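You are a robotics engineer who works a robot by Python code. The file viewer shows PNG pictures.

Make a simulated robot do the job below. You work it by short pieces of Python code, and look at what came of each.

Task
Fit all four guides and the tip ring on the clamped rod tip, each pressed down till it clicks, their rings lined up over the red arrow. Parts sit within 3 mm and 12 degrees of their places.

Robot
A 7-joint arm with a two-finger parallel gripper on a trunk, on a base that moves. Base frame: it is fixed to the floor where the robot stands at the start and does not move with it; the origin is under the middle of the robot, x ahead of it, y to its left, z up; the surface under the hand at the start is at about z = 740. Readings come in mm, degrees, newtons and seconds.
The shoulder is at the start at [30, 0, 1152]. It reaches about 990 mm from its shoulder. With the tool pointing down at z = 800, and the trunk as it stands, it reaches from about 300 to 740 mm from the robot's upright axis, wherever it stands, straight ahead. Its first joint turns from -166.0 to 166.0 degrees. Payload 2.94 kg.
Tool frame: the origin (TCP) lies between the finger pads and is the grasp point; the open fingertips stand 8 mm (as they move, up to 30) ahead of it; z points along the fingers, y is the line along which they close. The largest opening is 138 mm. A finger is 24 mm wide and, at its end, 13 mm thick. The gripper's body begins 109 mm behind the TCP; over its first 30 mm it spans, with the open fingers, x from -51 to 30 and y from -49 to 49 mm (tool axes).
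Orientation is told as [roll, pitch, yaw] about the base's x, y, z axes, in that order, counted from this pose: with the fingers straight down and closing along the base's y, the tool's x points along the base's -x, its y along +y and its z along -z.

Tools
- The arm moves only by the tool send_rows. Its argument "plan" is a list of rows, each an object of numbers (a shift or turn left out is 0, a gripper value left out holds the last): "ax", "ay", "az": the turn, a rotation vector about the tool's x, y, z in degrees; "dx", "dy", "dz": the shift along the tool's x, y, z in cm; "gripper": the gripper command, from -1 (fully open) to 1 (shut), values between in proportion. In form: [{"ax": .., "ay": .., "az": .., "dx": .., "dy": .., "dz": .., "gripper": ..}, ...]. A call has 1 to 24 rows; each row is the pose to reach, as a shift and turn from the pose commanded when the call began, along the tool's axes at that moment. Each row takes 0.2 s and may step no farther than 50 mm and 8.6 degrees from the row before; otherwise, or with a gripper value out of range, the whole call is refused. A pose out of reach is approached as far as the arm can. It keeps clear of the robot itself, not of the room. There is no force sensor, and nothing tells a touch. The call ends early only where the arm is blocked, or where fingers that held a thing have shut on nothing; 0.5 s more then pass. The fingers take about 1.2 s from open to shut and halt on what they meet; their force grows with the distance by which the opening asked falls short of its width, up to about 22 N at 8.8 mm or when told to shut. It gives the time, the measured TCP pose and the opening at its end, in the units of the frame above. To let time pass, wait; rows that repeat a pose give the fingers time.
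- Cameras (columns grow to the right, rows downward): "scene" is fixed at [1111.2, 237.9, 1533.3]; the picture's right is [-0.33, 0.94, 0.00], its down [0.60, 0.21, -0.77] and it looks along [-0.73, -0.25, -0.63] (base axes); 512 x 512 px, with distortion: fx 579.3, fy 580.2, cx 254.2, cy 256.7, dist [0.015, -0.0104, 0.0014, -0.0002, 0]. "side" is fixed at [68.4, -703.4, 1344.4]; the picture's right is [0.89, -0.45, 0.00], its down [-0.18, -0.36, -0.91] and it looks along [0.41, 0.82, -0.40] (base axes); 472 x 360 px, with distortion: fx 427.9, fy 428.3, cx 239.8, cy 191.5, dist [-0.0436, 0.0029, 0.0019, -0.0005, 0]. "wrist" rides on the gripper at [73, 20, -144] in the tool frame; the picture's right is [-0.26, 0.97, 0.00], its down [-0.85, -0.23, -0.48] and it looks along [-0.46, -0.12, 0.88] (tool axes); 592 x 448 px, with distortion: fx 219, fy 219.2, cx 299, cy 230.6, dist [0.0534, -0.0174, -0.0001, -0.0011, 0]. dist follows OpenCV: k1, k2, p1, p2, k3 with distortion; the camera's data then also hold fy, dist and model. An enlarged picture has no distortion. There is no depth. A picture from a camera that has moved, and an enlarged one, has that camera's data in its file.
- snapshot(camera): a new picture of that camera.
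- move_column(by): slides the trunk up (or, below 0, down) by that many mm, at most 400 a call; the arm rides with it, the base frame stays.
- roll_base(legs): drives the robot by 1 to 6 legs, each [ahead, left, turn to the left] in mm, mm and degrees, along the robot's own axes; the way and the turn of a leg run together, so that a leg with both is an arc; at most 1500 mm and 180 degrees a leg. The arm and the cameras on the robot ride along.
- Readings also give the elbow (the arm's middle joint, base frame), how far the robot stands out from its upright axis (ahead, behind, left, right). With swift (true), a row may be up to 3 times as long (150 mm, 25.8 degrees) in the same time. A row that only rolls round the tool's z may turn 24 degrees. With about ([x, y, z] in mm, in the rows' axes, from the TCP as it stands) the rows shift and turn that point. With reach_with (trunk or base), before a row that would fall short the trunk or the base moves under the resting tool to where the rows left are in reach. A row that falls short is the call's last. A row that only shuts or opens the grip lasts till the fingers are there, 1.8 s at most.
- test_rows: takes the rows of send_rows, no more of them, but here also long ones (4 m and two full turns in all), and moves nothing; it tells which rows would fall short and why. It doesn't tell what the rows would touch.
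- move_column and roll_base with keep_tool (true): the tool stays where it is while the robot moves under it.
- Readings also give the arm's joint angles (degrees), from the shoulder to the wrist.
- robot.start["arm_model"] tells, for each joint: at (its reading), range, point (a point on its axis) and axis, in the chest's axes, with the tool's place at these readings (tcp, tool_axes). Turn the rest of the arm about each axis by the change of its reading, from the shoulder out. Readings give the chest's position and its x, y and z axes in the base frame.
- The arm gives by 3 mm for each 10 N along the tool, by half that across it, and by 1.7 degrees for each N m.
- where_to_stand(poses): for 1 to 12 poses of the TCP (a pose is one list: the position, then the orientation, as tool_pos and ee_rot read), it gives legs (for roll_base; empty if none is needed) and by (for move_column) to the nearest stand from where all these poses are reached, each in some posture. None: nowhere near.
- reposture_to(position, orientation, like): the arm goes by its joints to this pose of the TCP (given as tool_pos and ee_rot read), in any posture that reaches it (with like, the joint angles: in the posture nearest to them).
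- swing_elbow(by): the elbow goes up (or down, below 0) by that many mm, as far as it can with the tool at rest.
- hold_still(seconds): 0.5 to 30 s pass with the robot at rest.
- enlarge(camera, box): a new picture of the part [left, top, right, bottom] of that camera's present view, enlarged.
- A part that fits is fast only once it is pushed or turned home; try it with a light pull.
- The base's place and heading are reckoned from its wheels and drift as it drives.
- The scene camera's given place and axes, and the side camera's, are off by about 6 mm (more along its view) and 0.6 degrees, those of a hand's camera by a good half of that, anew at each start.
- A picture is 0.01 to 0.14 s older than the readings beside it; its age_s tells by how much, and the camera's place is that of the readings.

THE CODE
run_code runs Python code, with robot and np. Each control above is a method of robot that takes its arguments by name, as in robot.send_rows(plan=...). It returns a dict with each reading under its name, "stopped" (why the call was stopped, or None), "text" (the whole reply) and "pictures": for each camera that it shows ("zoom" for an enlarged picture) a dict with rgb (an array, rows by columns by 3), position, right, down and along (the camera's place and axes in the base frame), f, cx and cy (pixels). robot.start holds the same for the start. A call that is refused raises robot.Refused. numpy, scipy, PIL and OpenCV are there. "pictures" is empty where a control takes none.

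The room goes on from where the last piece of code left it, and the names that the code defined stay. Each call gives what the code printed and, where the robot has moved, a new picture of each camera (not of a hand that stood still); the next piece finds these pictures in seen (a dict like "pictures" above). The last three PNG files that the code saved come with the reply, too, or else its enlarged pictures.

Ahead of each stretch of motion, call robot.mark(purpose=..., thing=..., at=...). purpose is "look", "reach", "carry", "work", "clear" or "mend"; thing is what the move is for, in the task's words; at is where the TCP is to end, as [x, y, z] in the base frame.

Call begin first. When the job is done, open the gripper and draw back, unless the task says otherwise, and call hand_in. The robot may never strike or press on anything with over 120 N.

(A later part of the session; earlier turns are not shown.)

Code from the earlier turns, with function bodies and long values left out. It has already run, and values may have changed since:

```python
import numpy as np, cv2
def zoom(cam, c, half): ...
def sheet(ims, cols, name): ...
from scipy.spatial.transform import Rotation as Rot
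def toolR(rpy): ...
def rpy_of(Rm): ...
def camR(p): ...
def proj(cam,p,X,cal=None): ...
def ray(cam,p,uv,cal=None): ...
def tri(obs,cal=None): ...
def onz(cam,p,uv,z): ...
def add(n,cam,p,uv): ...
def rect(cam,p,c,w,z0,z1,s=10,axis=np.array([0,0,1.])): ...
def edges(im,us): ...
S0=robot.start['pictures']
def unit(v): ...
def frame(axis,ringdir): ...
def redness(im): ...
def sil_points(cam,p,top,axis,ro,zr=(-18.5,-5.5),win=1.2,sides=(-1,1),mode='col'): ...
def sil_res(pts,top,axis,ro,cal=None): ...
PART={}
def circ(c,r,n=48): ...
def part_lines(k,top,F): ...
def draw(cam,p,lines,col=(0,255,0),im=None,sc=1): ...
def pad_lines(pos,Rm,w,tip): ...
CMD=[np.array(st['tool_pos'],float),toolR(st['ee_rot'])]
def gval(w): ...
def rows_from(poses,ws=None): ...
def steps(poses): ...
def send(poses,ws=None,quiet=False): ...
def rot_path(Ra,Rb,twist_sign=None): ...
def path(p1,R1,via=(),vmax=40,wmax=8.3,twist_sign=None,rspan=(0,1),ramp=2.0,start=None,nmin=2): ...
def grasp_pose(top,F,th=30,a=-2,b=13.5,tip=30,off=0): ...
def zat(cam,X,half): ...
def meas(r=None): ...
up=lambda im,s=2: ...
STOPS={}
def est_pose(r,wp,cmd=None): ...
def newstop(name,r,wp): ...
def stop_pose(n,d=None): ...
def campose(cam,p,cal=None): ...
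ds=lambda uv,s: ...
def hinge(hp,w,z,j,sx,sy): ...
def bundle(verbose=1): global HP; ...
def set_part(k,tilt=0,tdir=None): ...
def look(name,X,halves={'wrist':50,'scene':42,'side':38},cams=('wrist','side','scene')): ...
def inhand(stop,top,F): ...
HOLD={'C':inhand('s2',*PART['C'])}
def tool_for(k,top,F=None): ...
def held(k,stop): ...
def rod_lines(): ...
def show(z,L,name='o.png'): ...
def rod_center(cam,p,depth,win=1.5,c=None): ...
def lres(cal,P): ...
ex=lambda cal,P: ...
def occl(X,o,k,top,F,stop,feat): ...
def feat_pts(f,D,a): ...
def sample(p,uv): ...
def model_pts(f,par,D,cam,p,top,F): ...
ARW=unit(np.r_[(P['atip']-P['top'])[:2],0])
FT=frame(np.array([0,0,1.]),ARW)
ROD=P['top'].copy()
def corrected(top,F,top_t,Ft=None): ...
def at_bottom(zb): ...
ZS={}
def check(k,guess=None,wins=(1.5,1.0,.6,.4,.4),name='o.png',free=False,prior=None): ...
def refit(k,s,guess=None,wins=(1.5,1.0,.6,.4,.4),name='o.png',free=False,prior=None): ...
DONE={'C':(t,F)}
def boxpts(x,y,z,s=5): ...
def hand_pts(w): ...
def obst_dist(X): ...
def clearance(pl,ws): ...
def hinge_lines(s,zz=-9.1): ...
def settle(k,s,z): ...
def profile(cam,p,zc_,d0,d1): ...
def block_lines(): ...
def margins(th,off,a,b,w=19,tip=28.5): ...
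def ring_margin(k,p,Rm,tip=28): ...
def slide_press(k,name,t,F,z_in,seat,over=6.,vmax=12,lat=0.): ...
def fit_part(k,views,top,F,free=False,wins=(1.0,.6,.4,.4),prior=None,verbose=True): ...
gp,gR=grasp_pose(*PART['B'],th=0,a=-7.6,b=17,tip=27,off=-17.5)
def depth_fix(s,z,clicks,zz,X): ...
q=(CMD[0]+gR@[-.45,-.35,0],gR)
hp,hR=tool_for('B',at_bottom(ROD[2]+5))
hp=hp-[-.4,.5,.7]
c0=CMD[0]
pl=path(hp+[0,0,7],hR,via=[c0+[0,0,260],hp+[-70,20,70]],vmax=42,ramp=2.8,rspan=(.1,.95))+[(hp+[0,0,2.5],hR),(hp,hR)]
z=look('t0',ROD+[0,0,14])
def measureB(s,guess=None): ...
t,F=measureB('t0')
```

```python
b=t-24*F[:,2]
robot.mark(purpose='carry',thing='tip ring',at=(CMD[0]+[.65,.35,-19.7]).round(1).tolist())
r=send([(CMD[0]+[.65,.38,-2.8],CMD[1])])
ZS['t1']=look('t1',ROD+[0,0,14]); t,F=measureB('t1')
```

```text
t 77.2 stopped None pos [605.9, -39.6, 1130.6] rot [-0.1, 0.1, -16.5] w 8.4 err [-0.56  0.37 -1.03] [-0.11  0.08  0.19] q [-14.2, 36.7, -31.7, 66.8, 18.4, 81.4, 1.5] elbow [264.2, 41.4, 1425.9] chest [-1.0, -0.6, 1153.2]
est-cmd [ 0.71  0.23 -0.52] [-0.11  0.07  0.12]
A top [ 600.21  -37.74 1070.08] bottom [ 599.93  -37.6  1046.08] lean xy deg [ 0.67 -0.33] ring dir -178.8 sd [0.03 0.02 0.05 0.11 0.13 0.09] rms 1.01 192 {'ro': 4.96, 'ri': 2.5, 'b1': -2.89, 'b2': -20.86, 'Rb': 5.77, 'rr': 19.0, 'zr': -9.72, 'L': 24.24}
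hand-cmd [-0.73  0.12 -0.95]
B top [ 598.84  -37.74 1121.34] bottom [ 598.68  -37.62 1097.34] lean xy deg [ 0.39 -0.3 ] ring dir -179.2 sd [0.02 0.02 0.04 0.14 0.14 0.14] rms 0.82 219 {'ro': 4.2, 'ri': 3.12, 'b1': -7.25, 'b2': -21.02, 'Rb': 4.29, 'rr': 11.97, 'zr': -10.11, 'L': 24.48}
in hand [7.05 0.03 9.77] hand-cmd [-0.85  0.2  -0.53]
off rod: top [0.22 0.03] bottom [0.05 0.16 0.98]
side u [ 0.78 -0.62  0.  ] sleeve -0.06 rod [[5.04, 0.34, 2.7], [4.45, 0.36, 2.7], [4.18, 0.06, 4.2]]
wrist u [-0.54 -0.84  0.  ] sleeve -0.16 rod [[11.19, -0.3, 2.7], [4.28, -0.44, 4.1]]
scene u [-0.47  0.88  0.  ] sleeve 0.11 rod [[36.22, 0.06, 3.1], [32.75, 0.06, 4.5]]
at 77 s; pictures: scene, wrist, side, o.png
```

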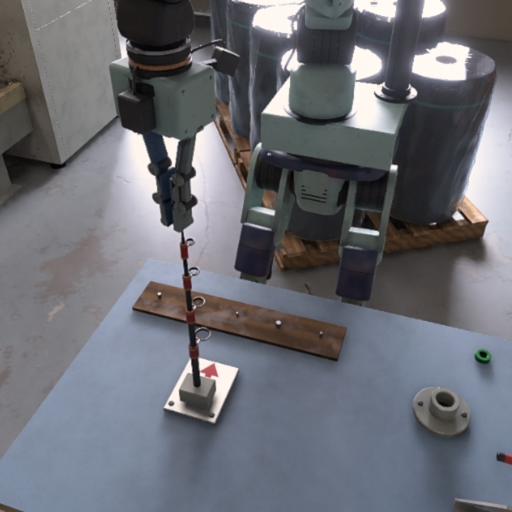

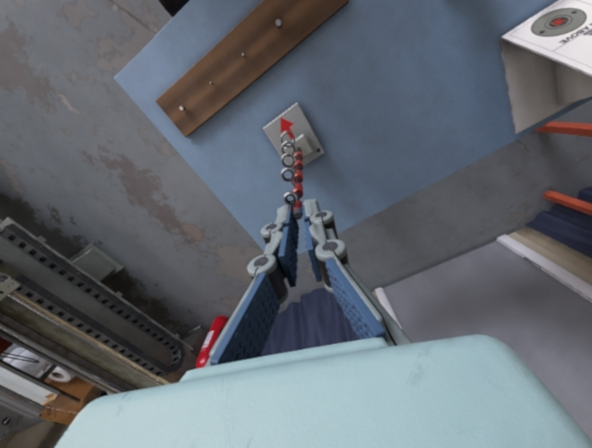

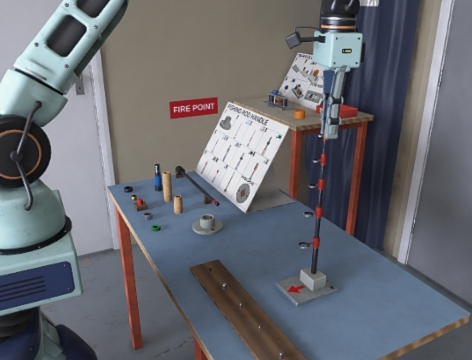

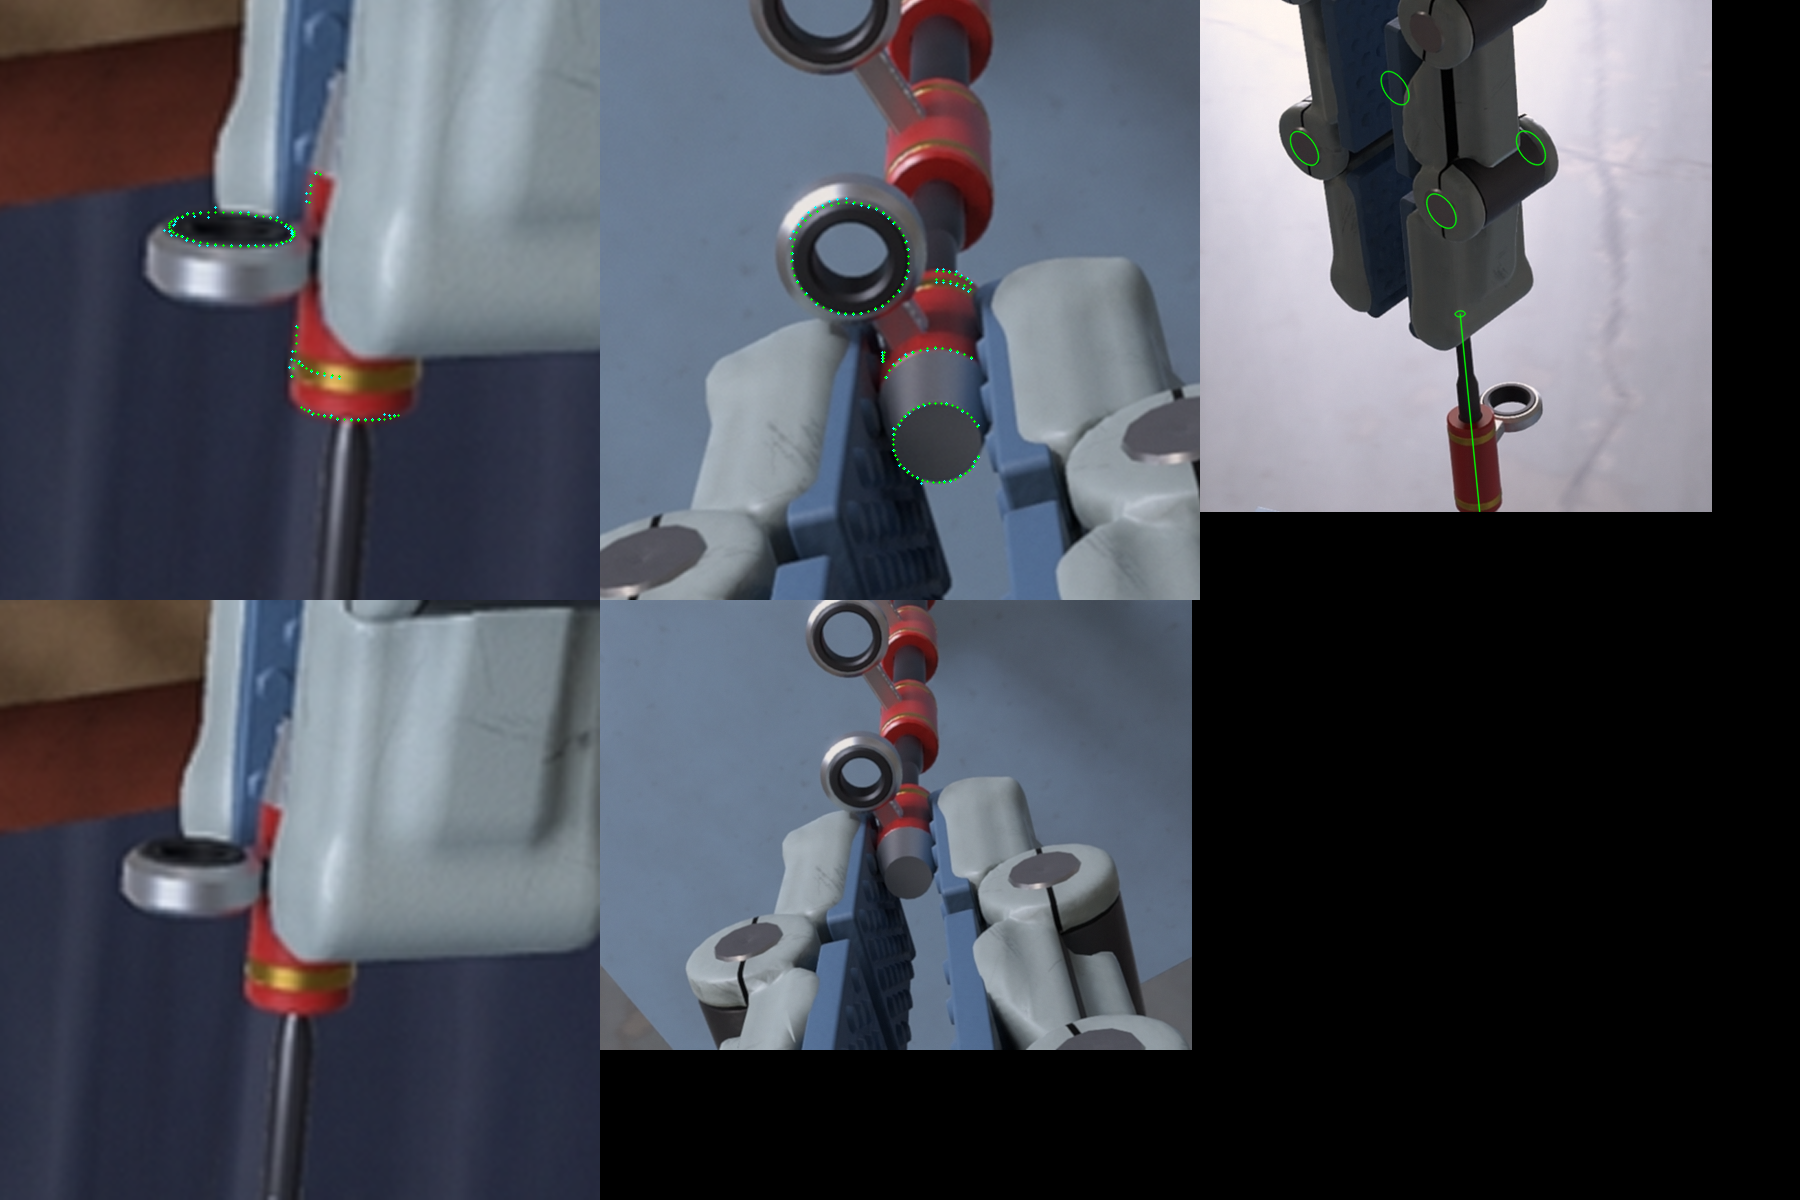

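```python
c0=CMD[0].copy(); Rc=CMD[1]
r=send([(c0+[0,-.05,-2.5],Rc),(c0+[0,-.1,-5.5],Rc)])
ZS['t2']=look('t2',ROD+[0,0,8]); t,F=measureB('t2')
zb_=(t-24*F[:,2])[2]
if zb_<ROD[2]-3.7 and np.linalg.norm((t-ROD)[:2])<.7:
    b0=CMD[0]-[0,0,zb_-1080.7]; Rb_=Rc
    robot.mark(purpose='work',thing='tip ring',at=b0.round(1).tolist())
    r=send([(b0+[0,0,dz],Rc) for dz in(7.5,3.5,.5,-2,-4.3,-6.3)])
    ZS['t3']=look('t3',ROD+[0,0,-4]); t,F=measureB('t3')
```

```text
t 78.1 stopped None pos [605.5, -40.5, 1125.5] rot [-0.1, 0.1, -16.5] w 8.4 err [-0.96 -0.43 -0.63] [-0.11  0.08  0.19] q [-14.3, 36.8, -31.6, 67.6, 18.5, 80.5, 1.4] elbow [265.3, 42.4, 1425.1] chest [-1.2, -0.6, 1153.2]
est-cmd [ 0.67 -0.01 -0.8 ] [-0.04  0.07  0.16]
A top [ 599.88  -38.01 1070.05] bottom [ 599.67  -37.74 1046.05] lean xy deg [ 0.5  -0.64] ring dir -178.9 sd [0.03 0.02 0.05 0.1  0.13 0.09] rms 0.99 192 {'ro': 4.98, 'ri': 2.53, 'b1': -2.89, 'b2': -20.86, 'Rb': 5.78, 'rr': 19.01, 'zr': -9.73, 'L': 24.24}
hand-cmd [-0.48  0.09 -1.21]
B top [ 599.08  -37.84 1115.68] bottom [ 598.94  -37.69 1091.68] lean xy deg [ 0.33 -0.36] ring dir -179.2 sd [0.02 0.02 0.04 0.13 0.14 0.13] rms 0.83 226 {'ro': 4.21, 'ri': 3.12, 'b1': -7.25, 'b2': -21.01, 'Rb': 4.28, 'rr': 11.97, 'zr': -10.11, 'L': 24.49}
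in hand [7.05 0.04 9.77] hand-cmd [-0.62  0.18 -0.7 ]
off rod: top [ 0.45 -0.07] bottom [ 0.31  0.08 -4.68]
side u [ 0.78 -0.62  0.  ] sleeve 0.19 rod [[2.99, 0.4, 2.7], [4.14, 0.36, 2.7], [4.45, 0.04, 4.1]]
wrist u [-0.53 -0.84  0.  ] sleeve -0.24 rod [[2.88, -0.6, 3.3], [4.99, 0.4, 4.7]]
scene u [-0.47  0.88  0.  ] sleeve -0.07 rod [[4.94, 0.3, 2.7], [32.68, 0.06, 4.5]]
t 79.5 stopped None pos [606.0, -41.5, 1114.4] rot [0.1, -0.1, -16.5] w 8.4 err [-0.46 -1.43  5.55] [ 0.02 -0.17  0.19] q [-14.2, 37.0, -31.3, 69.1, 18.7, 78.7, 1.1] elbow [265.1, 42.9, 1423.1] chest [-0.6, 0.0, 1153.3]
est-cmd [ 0.76 -1.26  5.02] [ 0.06 -0.15  0.19]
A top [ 598.46  -38.07 1069.65] bottom [ 598.35  -37.97 1045.65] lean xy deg [ 0.26 -0.22] ring dir -179.9 sd [0.03 0.03 0.05 0.13 0.19 0.12] rms 1.37 169 {'ro': 4.94, 'ri': 2.47, 'b1': -2.91, 'b2': -20.87, 'Rb': 5.69, 'rr': 19.03, 'zr': -9.74, 'L': 24.23}
hand-cmd [ 0.98 -1.02  5.02]
B top [ 600.56  -38.96 1104.59] bottom [ 600.46  -38.72 1080.6 ] lean xy deg [ 0.24 -0.57] ring dir -179.2 sd [0.03 0.02 0.05 0.14 0.16 0.15] rms 1.07 217 {'ro': 4.18, 'ri': 3.12, 'b1': -7.24, 'b2': -21.02, 'Rb': 4.29, 'rr': 11.98, 'zr': -10.1, 'L': 24.49}
in hand [7.04 0.01 9.76] hand-cmd [ 0.83 -0.93  5.51]
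off rod: top [ 1.93 -1.19] bottom [  1.83  -0.95 -15.77]
side u [ 0.78 -0.62  0.  ] sleeve 2.03 rod [[2.31, -0.56, 3.1], [2.99, 0.0, 3.3], [3.72, 0.0, 4.2]]
wrist u [-0.53 -0.85  0.  ] sleeve -0.16 rod [[1.97, -0.54, 3.3], [7.58, 0.0, 4.7]]
scene u [-0.47  0.88  0.  ] sleeve -1.7 rod [[0.39, -0.8, 3.3], [2.59, 0.78, 4.2]]
at 80 s; pictures: scene, wrist, side, o.png
```

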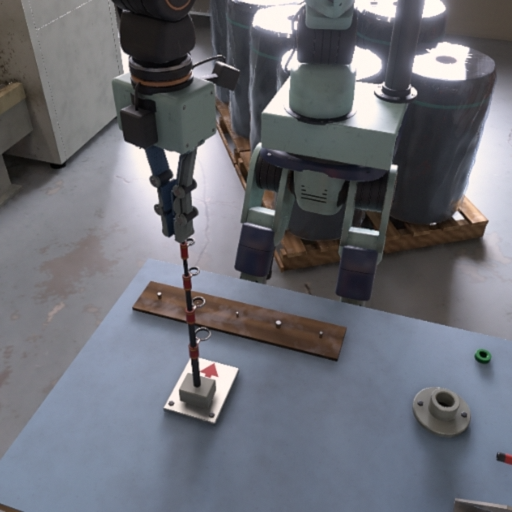

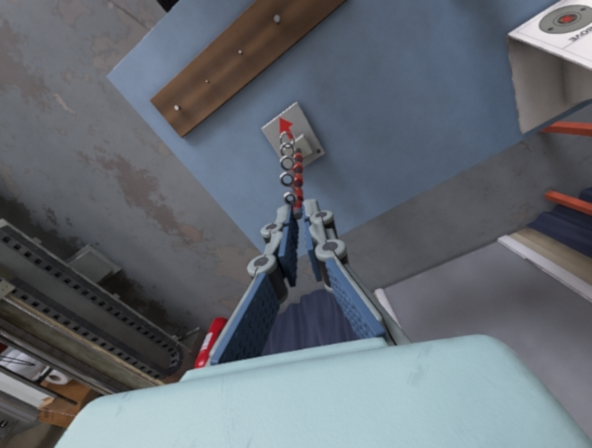

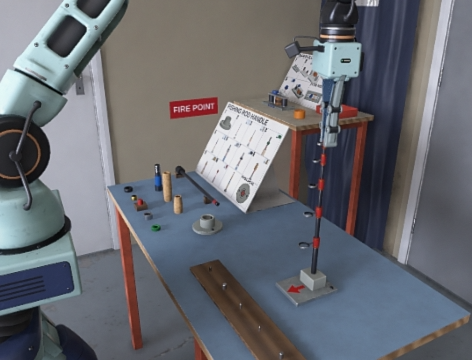

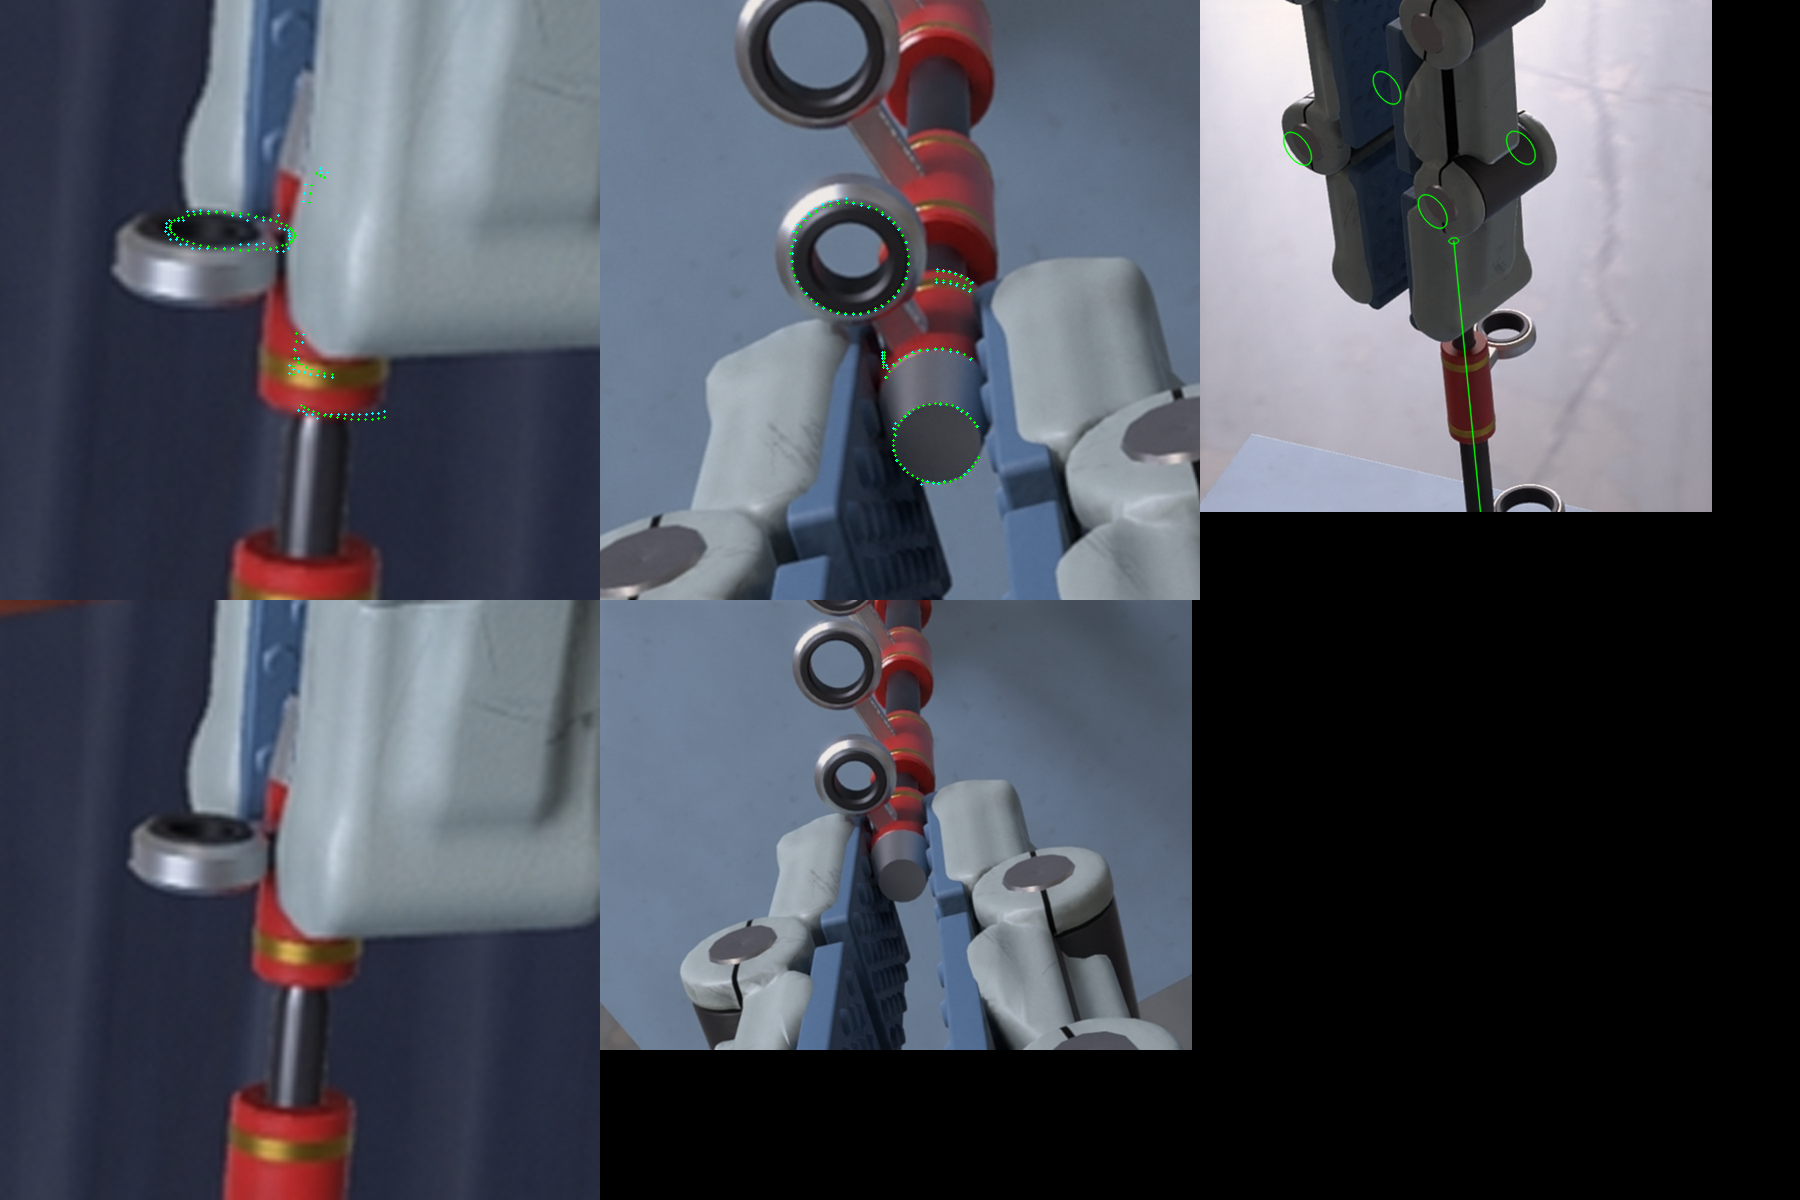

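```python
def sideB(s):
    g=at_bottom(1080.7); v=unit(np.r_[(g-campose('side',ZS[s]['side'])[0])[:2],0])
    return fit_part('B',[('side',ZS[s]['side'],s)],g,FT,wins=(1.5,1,.6,.4,.4),prior=lambda a,b:np.r_[Rot.from_matrix(b@FT.T).as_rotvec(degrees=True)/.3,(a-g)@v/.05])
ta,Fa,i1=sideB('t3')
robot.mark(purpose='work',thing='tip ring',at=(b0+[0,0,2.2]).round(1).tolist())
r=send([(b0+[0,0,-2],Rb_),(b0+[0,0,2.2],Rb_)])
ZS['t4']=look('t4',ROD+[0,0,-4]); tb,Fb,i2=sideB('t4')
sheet(i1+i2+[ZS['t3']['wrist']['rgb'],ZS['t4']['wrist']['rgb']],2,'o.png')
```

```text
B top [ 598.5   -37.67 1104.7 ] bottom [ 598.56  -37.53 1080.7 ] lean xy deg [-0.13 -0.34] ring dir -179.0 sd [0.06 0.06 0.04 0.25 0.19 0.27] rms 0.81 123 {'ro': 4.17, 'ri': 3.14, 'b1': -7.25, 'b2': -21.03, 'Rb': 4.25, 'rr': 11.99, 'zr': -10.11, 'L': 24.46}
t 80.1 stopped None pos [606.2, -41.5, 1114.4] rot [0.0, 0.1, -16.5] w 8.4 err [-0.26 -1.43 -2.95] [-0.01  0.05  0.19] q [-14.3, 36.9, -31.2, 69.0, 18.4, 79.0, 1.2] elbow [265.9, 42.7, 1422.7] chest [0.6, 0.7, 1151.8]
est-cmd [ 0.39 -0.32 -3.44] [-0.02  0.1   0.17]
B top [ 598.51  -37.68 1104.78] bottom [ 598.51  -37.59 1080.78] lean xy deg [-0.01 -0.21] ring dir -179.1 sd [0.06 0.05 0.04 0.25 0.19 0.27] rms 0.78 116 {'ro': 4.18, 'ri': 3.13, 'b1': -7.26, 'b2': -21.03, 'Rb': 4.25, 'rr': 11.99, 'zr': -10.1, 'L': 24.47}
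at 80 s; pictures: scene, wrist, side, o.png
```

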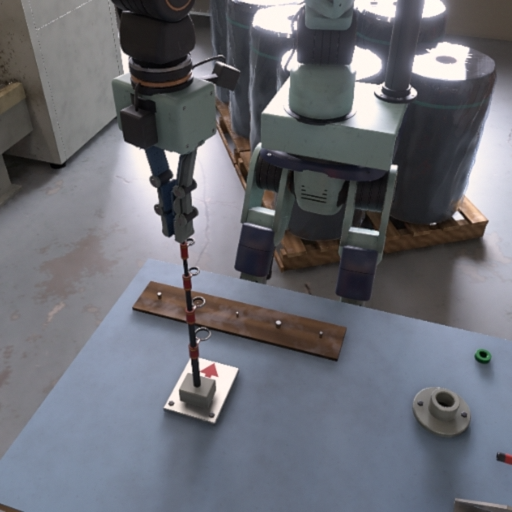

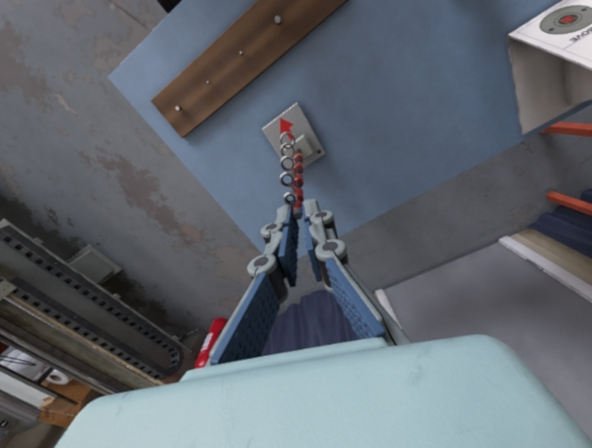

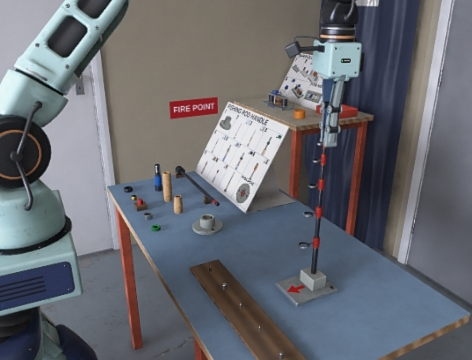

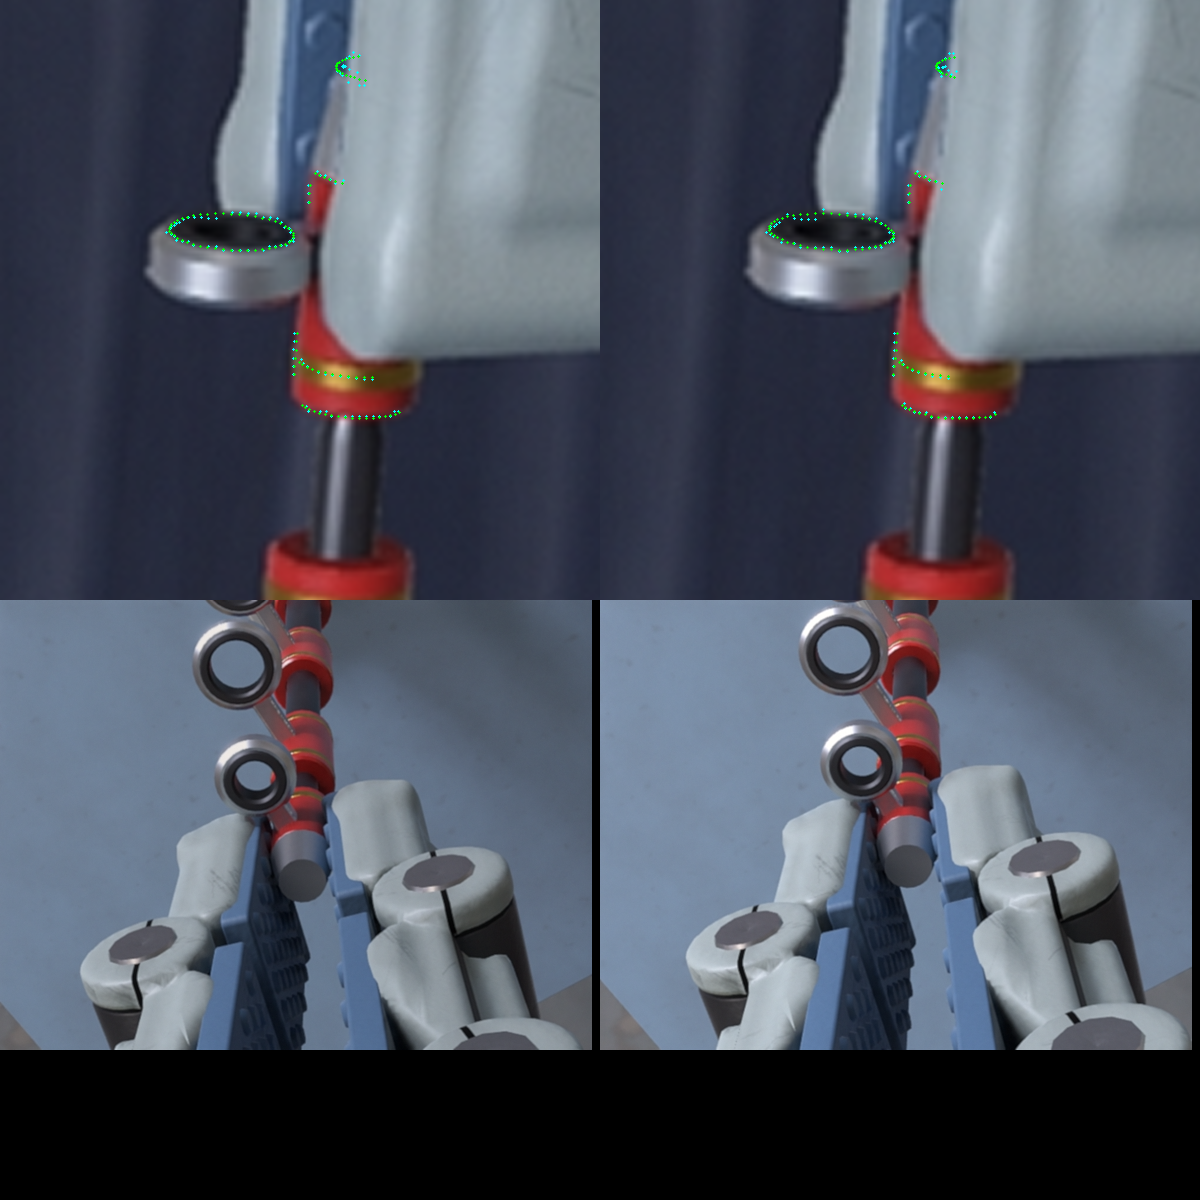

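```python
DONE['B']=(tb,Fb); NEUT=(b0,Rb_); end=b0+[-110,20,100]
robot.mark(purpose='clear',thing='tip ring',at=end.round(1).tolist())
pl=path(end,Rb_,via=[b0+[0,0,90]],vmax=35,ramp=2.5,start=NEUT)
r=send([NEUT,NEUT]+pl,[None,36]+[min(138,36+22*(i+1)) for i in range(len(pl))])
ims=[]; arrow=np.degrees(np.arctan2(ARW[1],ARW[0])); print('arrow',arrow,'rod',ROD)
for k in 'CEDAB':
    zz={c:zat(c,DONE[k][0]+[-8,0,-12],38) for c in('scene','side')}
    t_,F_,i_=fit_part(k,[(c,zz[c],None) for c in zz],*DONE[k])
f1=robot.enlarge(camera='scene',box=[95,210,305,420])['pictures']['zoom']; f2=robot.enlarge(camera='side',box=[195,120,440,307])['pictures']['zoom']
sheet([up(f1['rgb']),up(f2['rgb'])],2,'o.png')
n={c:robot.snapshot(camera=c)['pictures'][c]['rgb'] for c in('scene','side')}
sheet([np.clip(cv2.absdiff(n[c],S0[c]['rgb']).astype(int)*3,0,255).astype(np.uint8) for c in n],2,'p.png')
```

```text
t 82.7 stopped None pos [494.0, -19.3, 1216.8] rot [-0.1, -0.4, -16.4] w 138.1 err [-2.46  0.77  1.65] [-0.25 -0.4   0.29] q [-23.9, 14.5, -32.8, 84.2, 7.8, 83.3, 7.5] elbow [144.1, 31.1, 1494.4] chest [0.3, 0.7, 1152.2]
arrow -179.22902172504774 rod [ 598.6274349   -37.77437039 1096.36180163]
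C top [598.65 -37.72 874.75] bottom [598.59 -37.74 850.75] lean xy deg [0.15 0.05] ring dir -179.1 sd [0.02 0.02 0.03 0.09 0.07 0.07] rms 0.73 403 {'ro': 7.61, 'ri': 5.23, 'b1': -2.97, 'b2': -21.06, 'Rb': 11.8, 'rr': 33.93, 'zr': -10.0, 'L': 24.74}
E top [598.62 -37.66 949.6 ] bottom [598.58 -37.7  925.6 ] lean xy deg [0.1 0.1] ring dir -179.2 sd [0.02 0.02 0.02 0.1  0.08 0.08] rms 0.83 411 {'ro': 6.53, 'ri': 4.17, 'b1': -2.98, 'b2': -20.97, 'Rb': 9.28, 'rr': 28.02, 'zr': -9.92, 'L': 24.53}
D top [ 598.57  -37.73 1014.6 ] bottom [598.52 -37.73 990.6 ] lean xy deg [0.12 0.01] ring dir -179.1 sd [0.02 0.02 0.02 0.09 0.08 0.08] rms 0.75 415 {'ro': 5.75, 'ri': 3.3, 'b1': -2.95, 'b2': -20.91, 'Rb': 7.22, 'rr': 22.95, 'zr': -10.12, 'L': 24.57}
A top [ 598.5   -37.8  1069.52] bottom [ 598.71  -37.7  1045.52] lean xy deg [-0.5  -0.23] ring dir -178.9 sd [0.02 0.02 0.02 0.1  0.09 0.1 ] rms 0.75 411 {'ro': 4.97, 'ri': 2.52, 'b1': -2.89, 'b2': -20.83, 'Rb': 5.76, 'rr': 18.99, 'zr': -9.73, 'L': 24.24}
B top [ 598.65  -37.71 1104.61] bottom [ 598.53  -37.77 1080.61] lean xy deg [0.3  0.15] ring dir -179.4 sd [0.03 0.03 0.02 0.11 0.11 0.21] rms 0.76 369 {'ro': 4.22, 'ri': 3.12, 'b1': -7.2, 'b2': -21.0, 'Rb': 4.24, 'rr': 12.0, 'zr': -10.1, 'L': 24.48}
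at 83 s; pictures: scene, wrist, side, p.png
```

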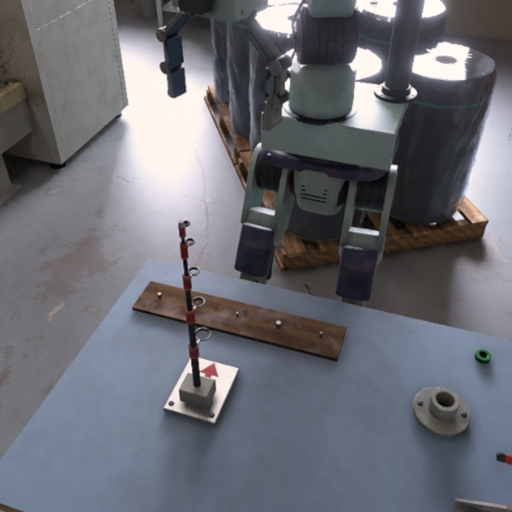

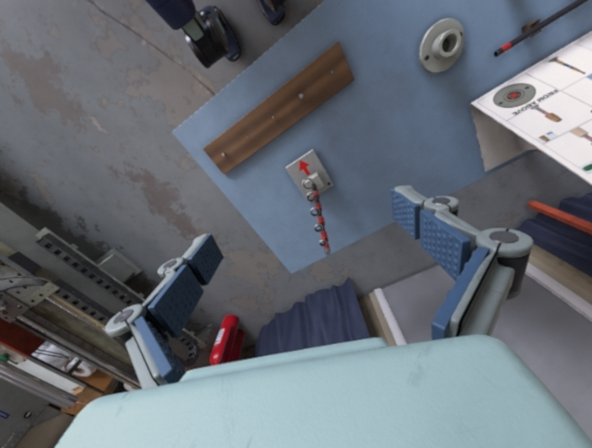

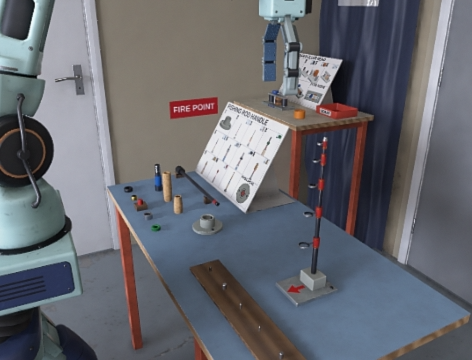

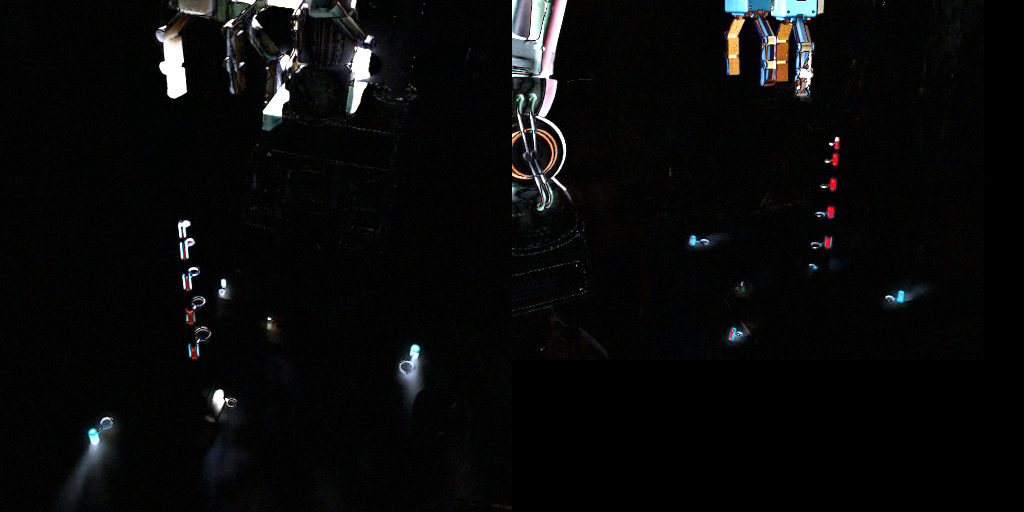

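Request:
hand_in()

```text
Handed in.
```

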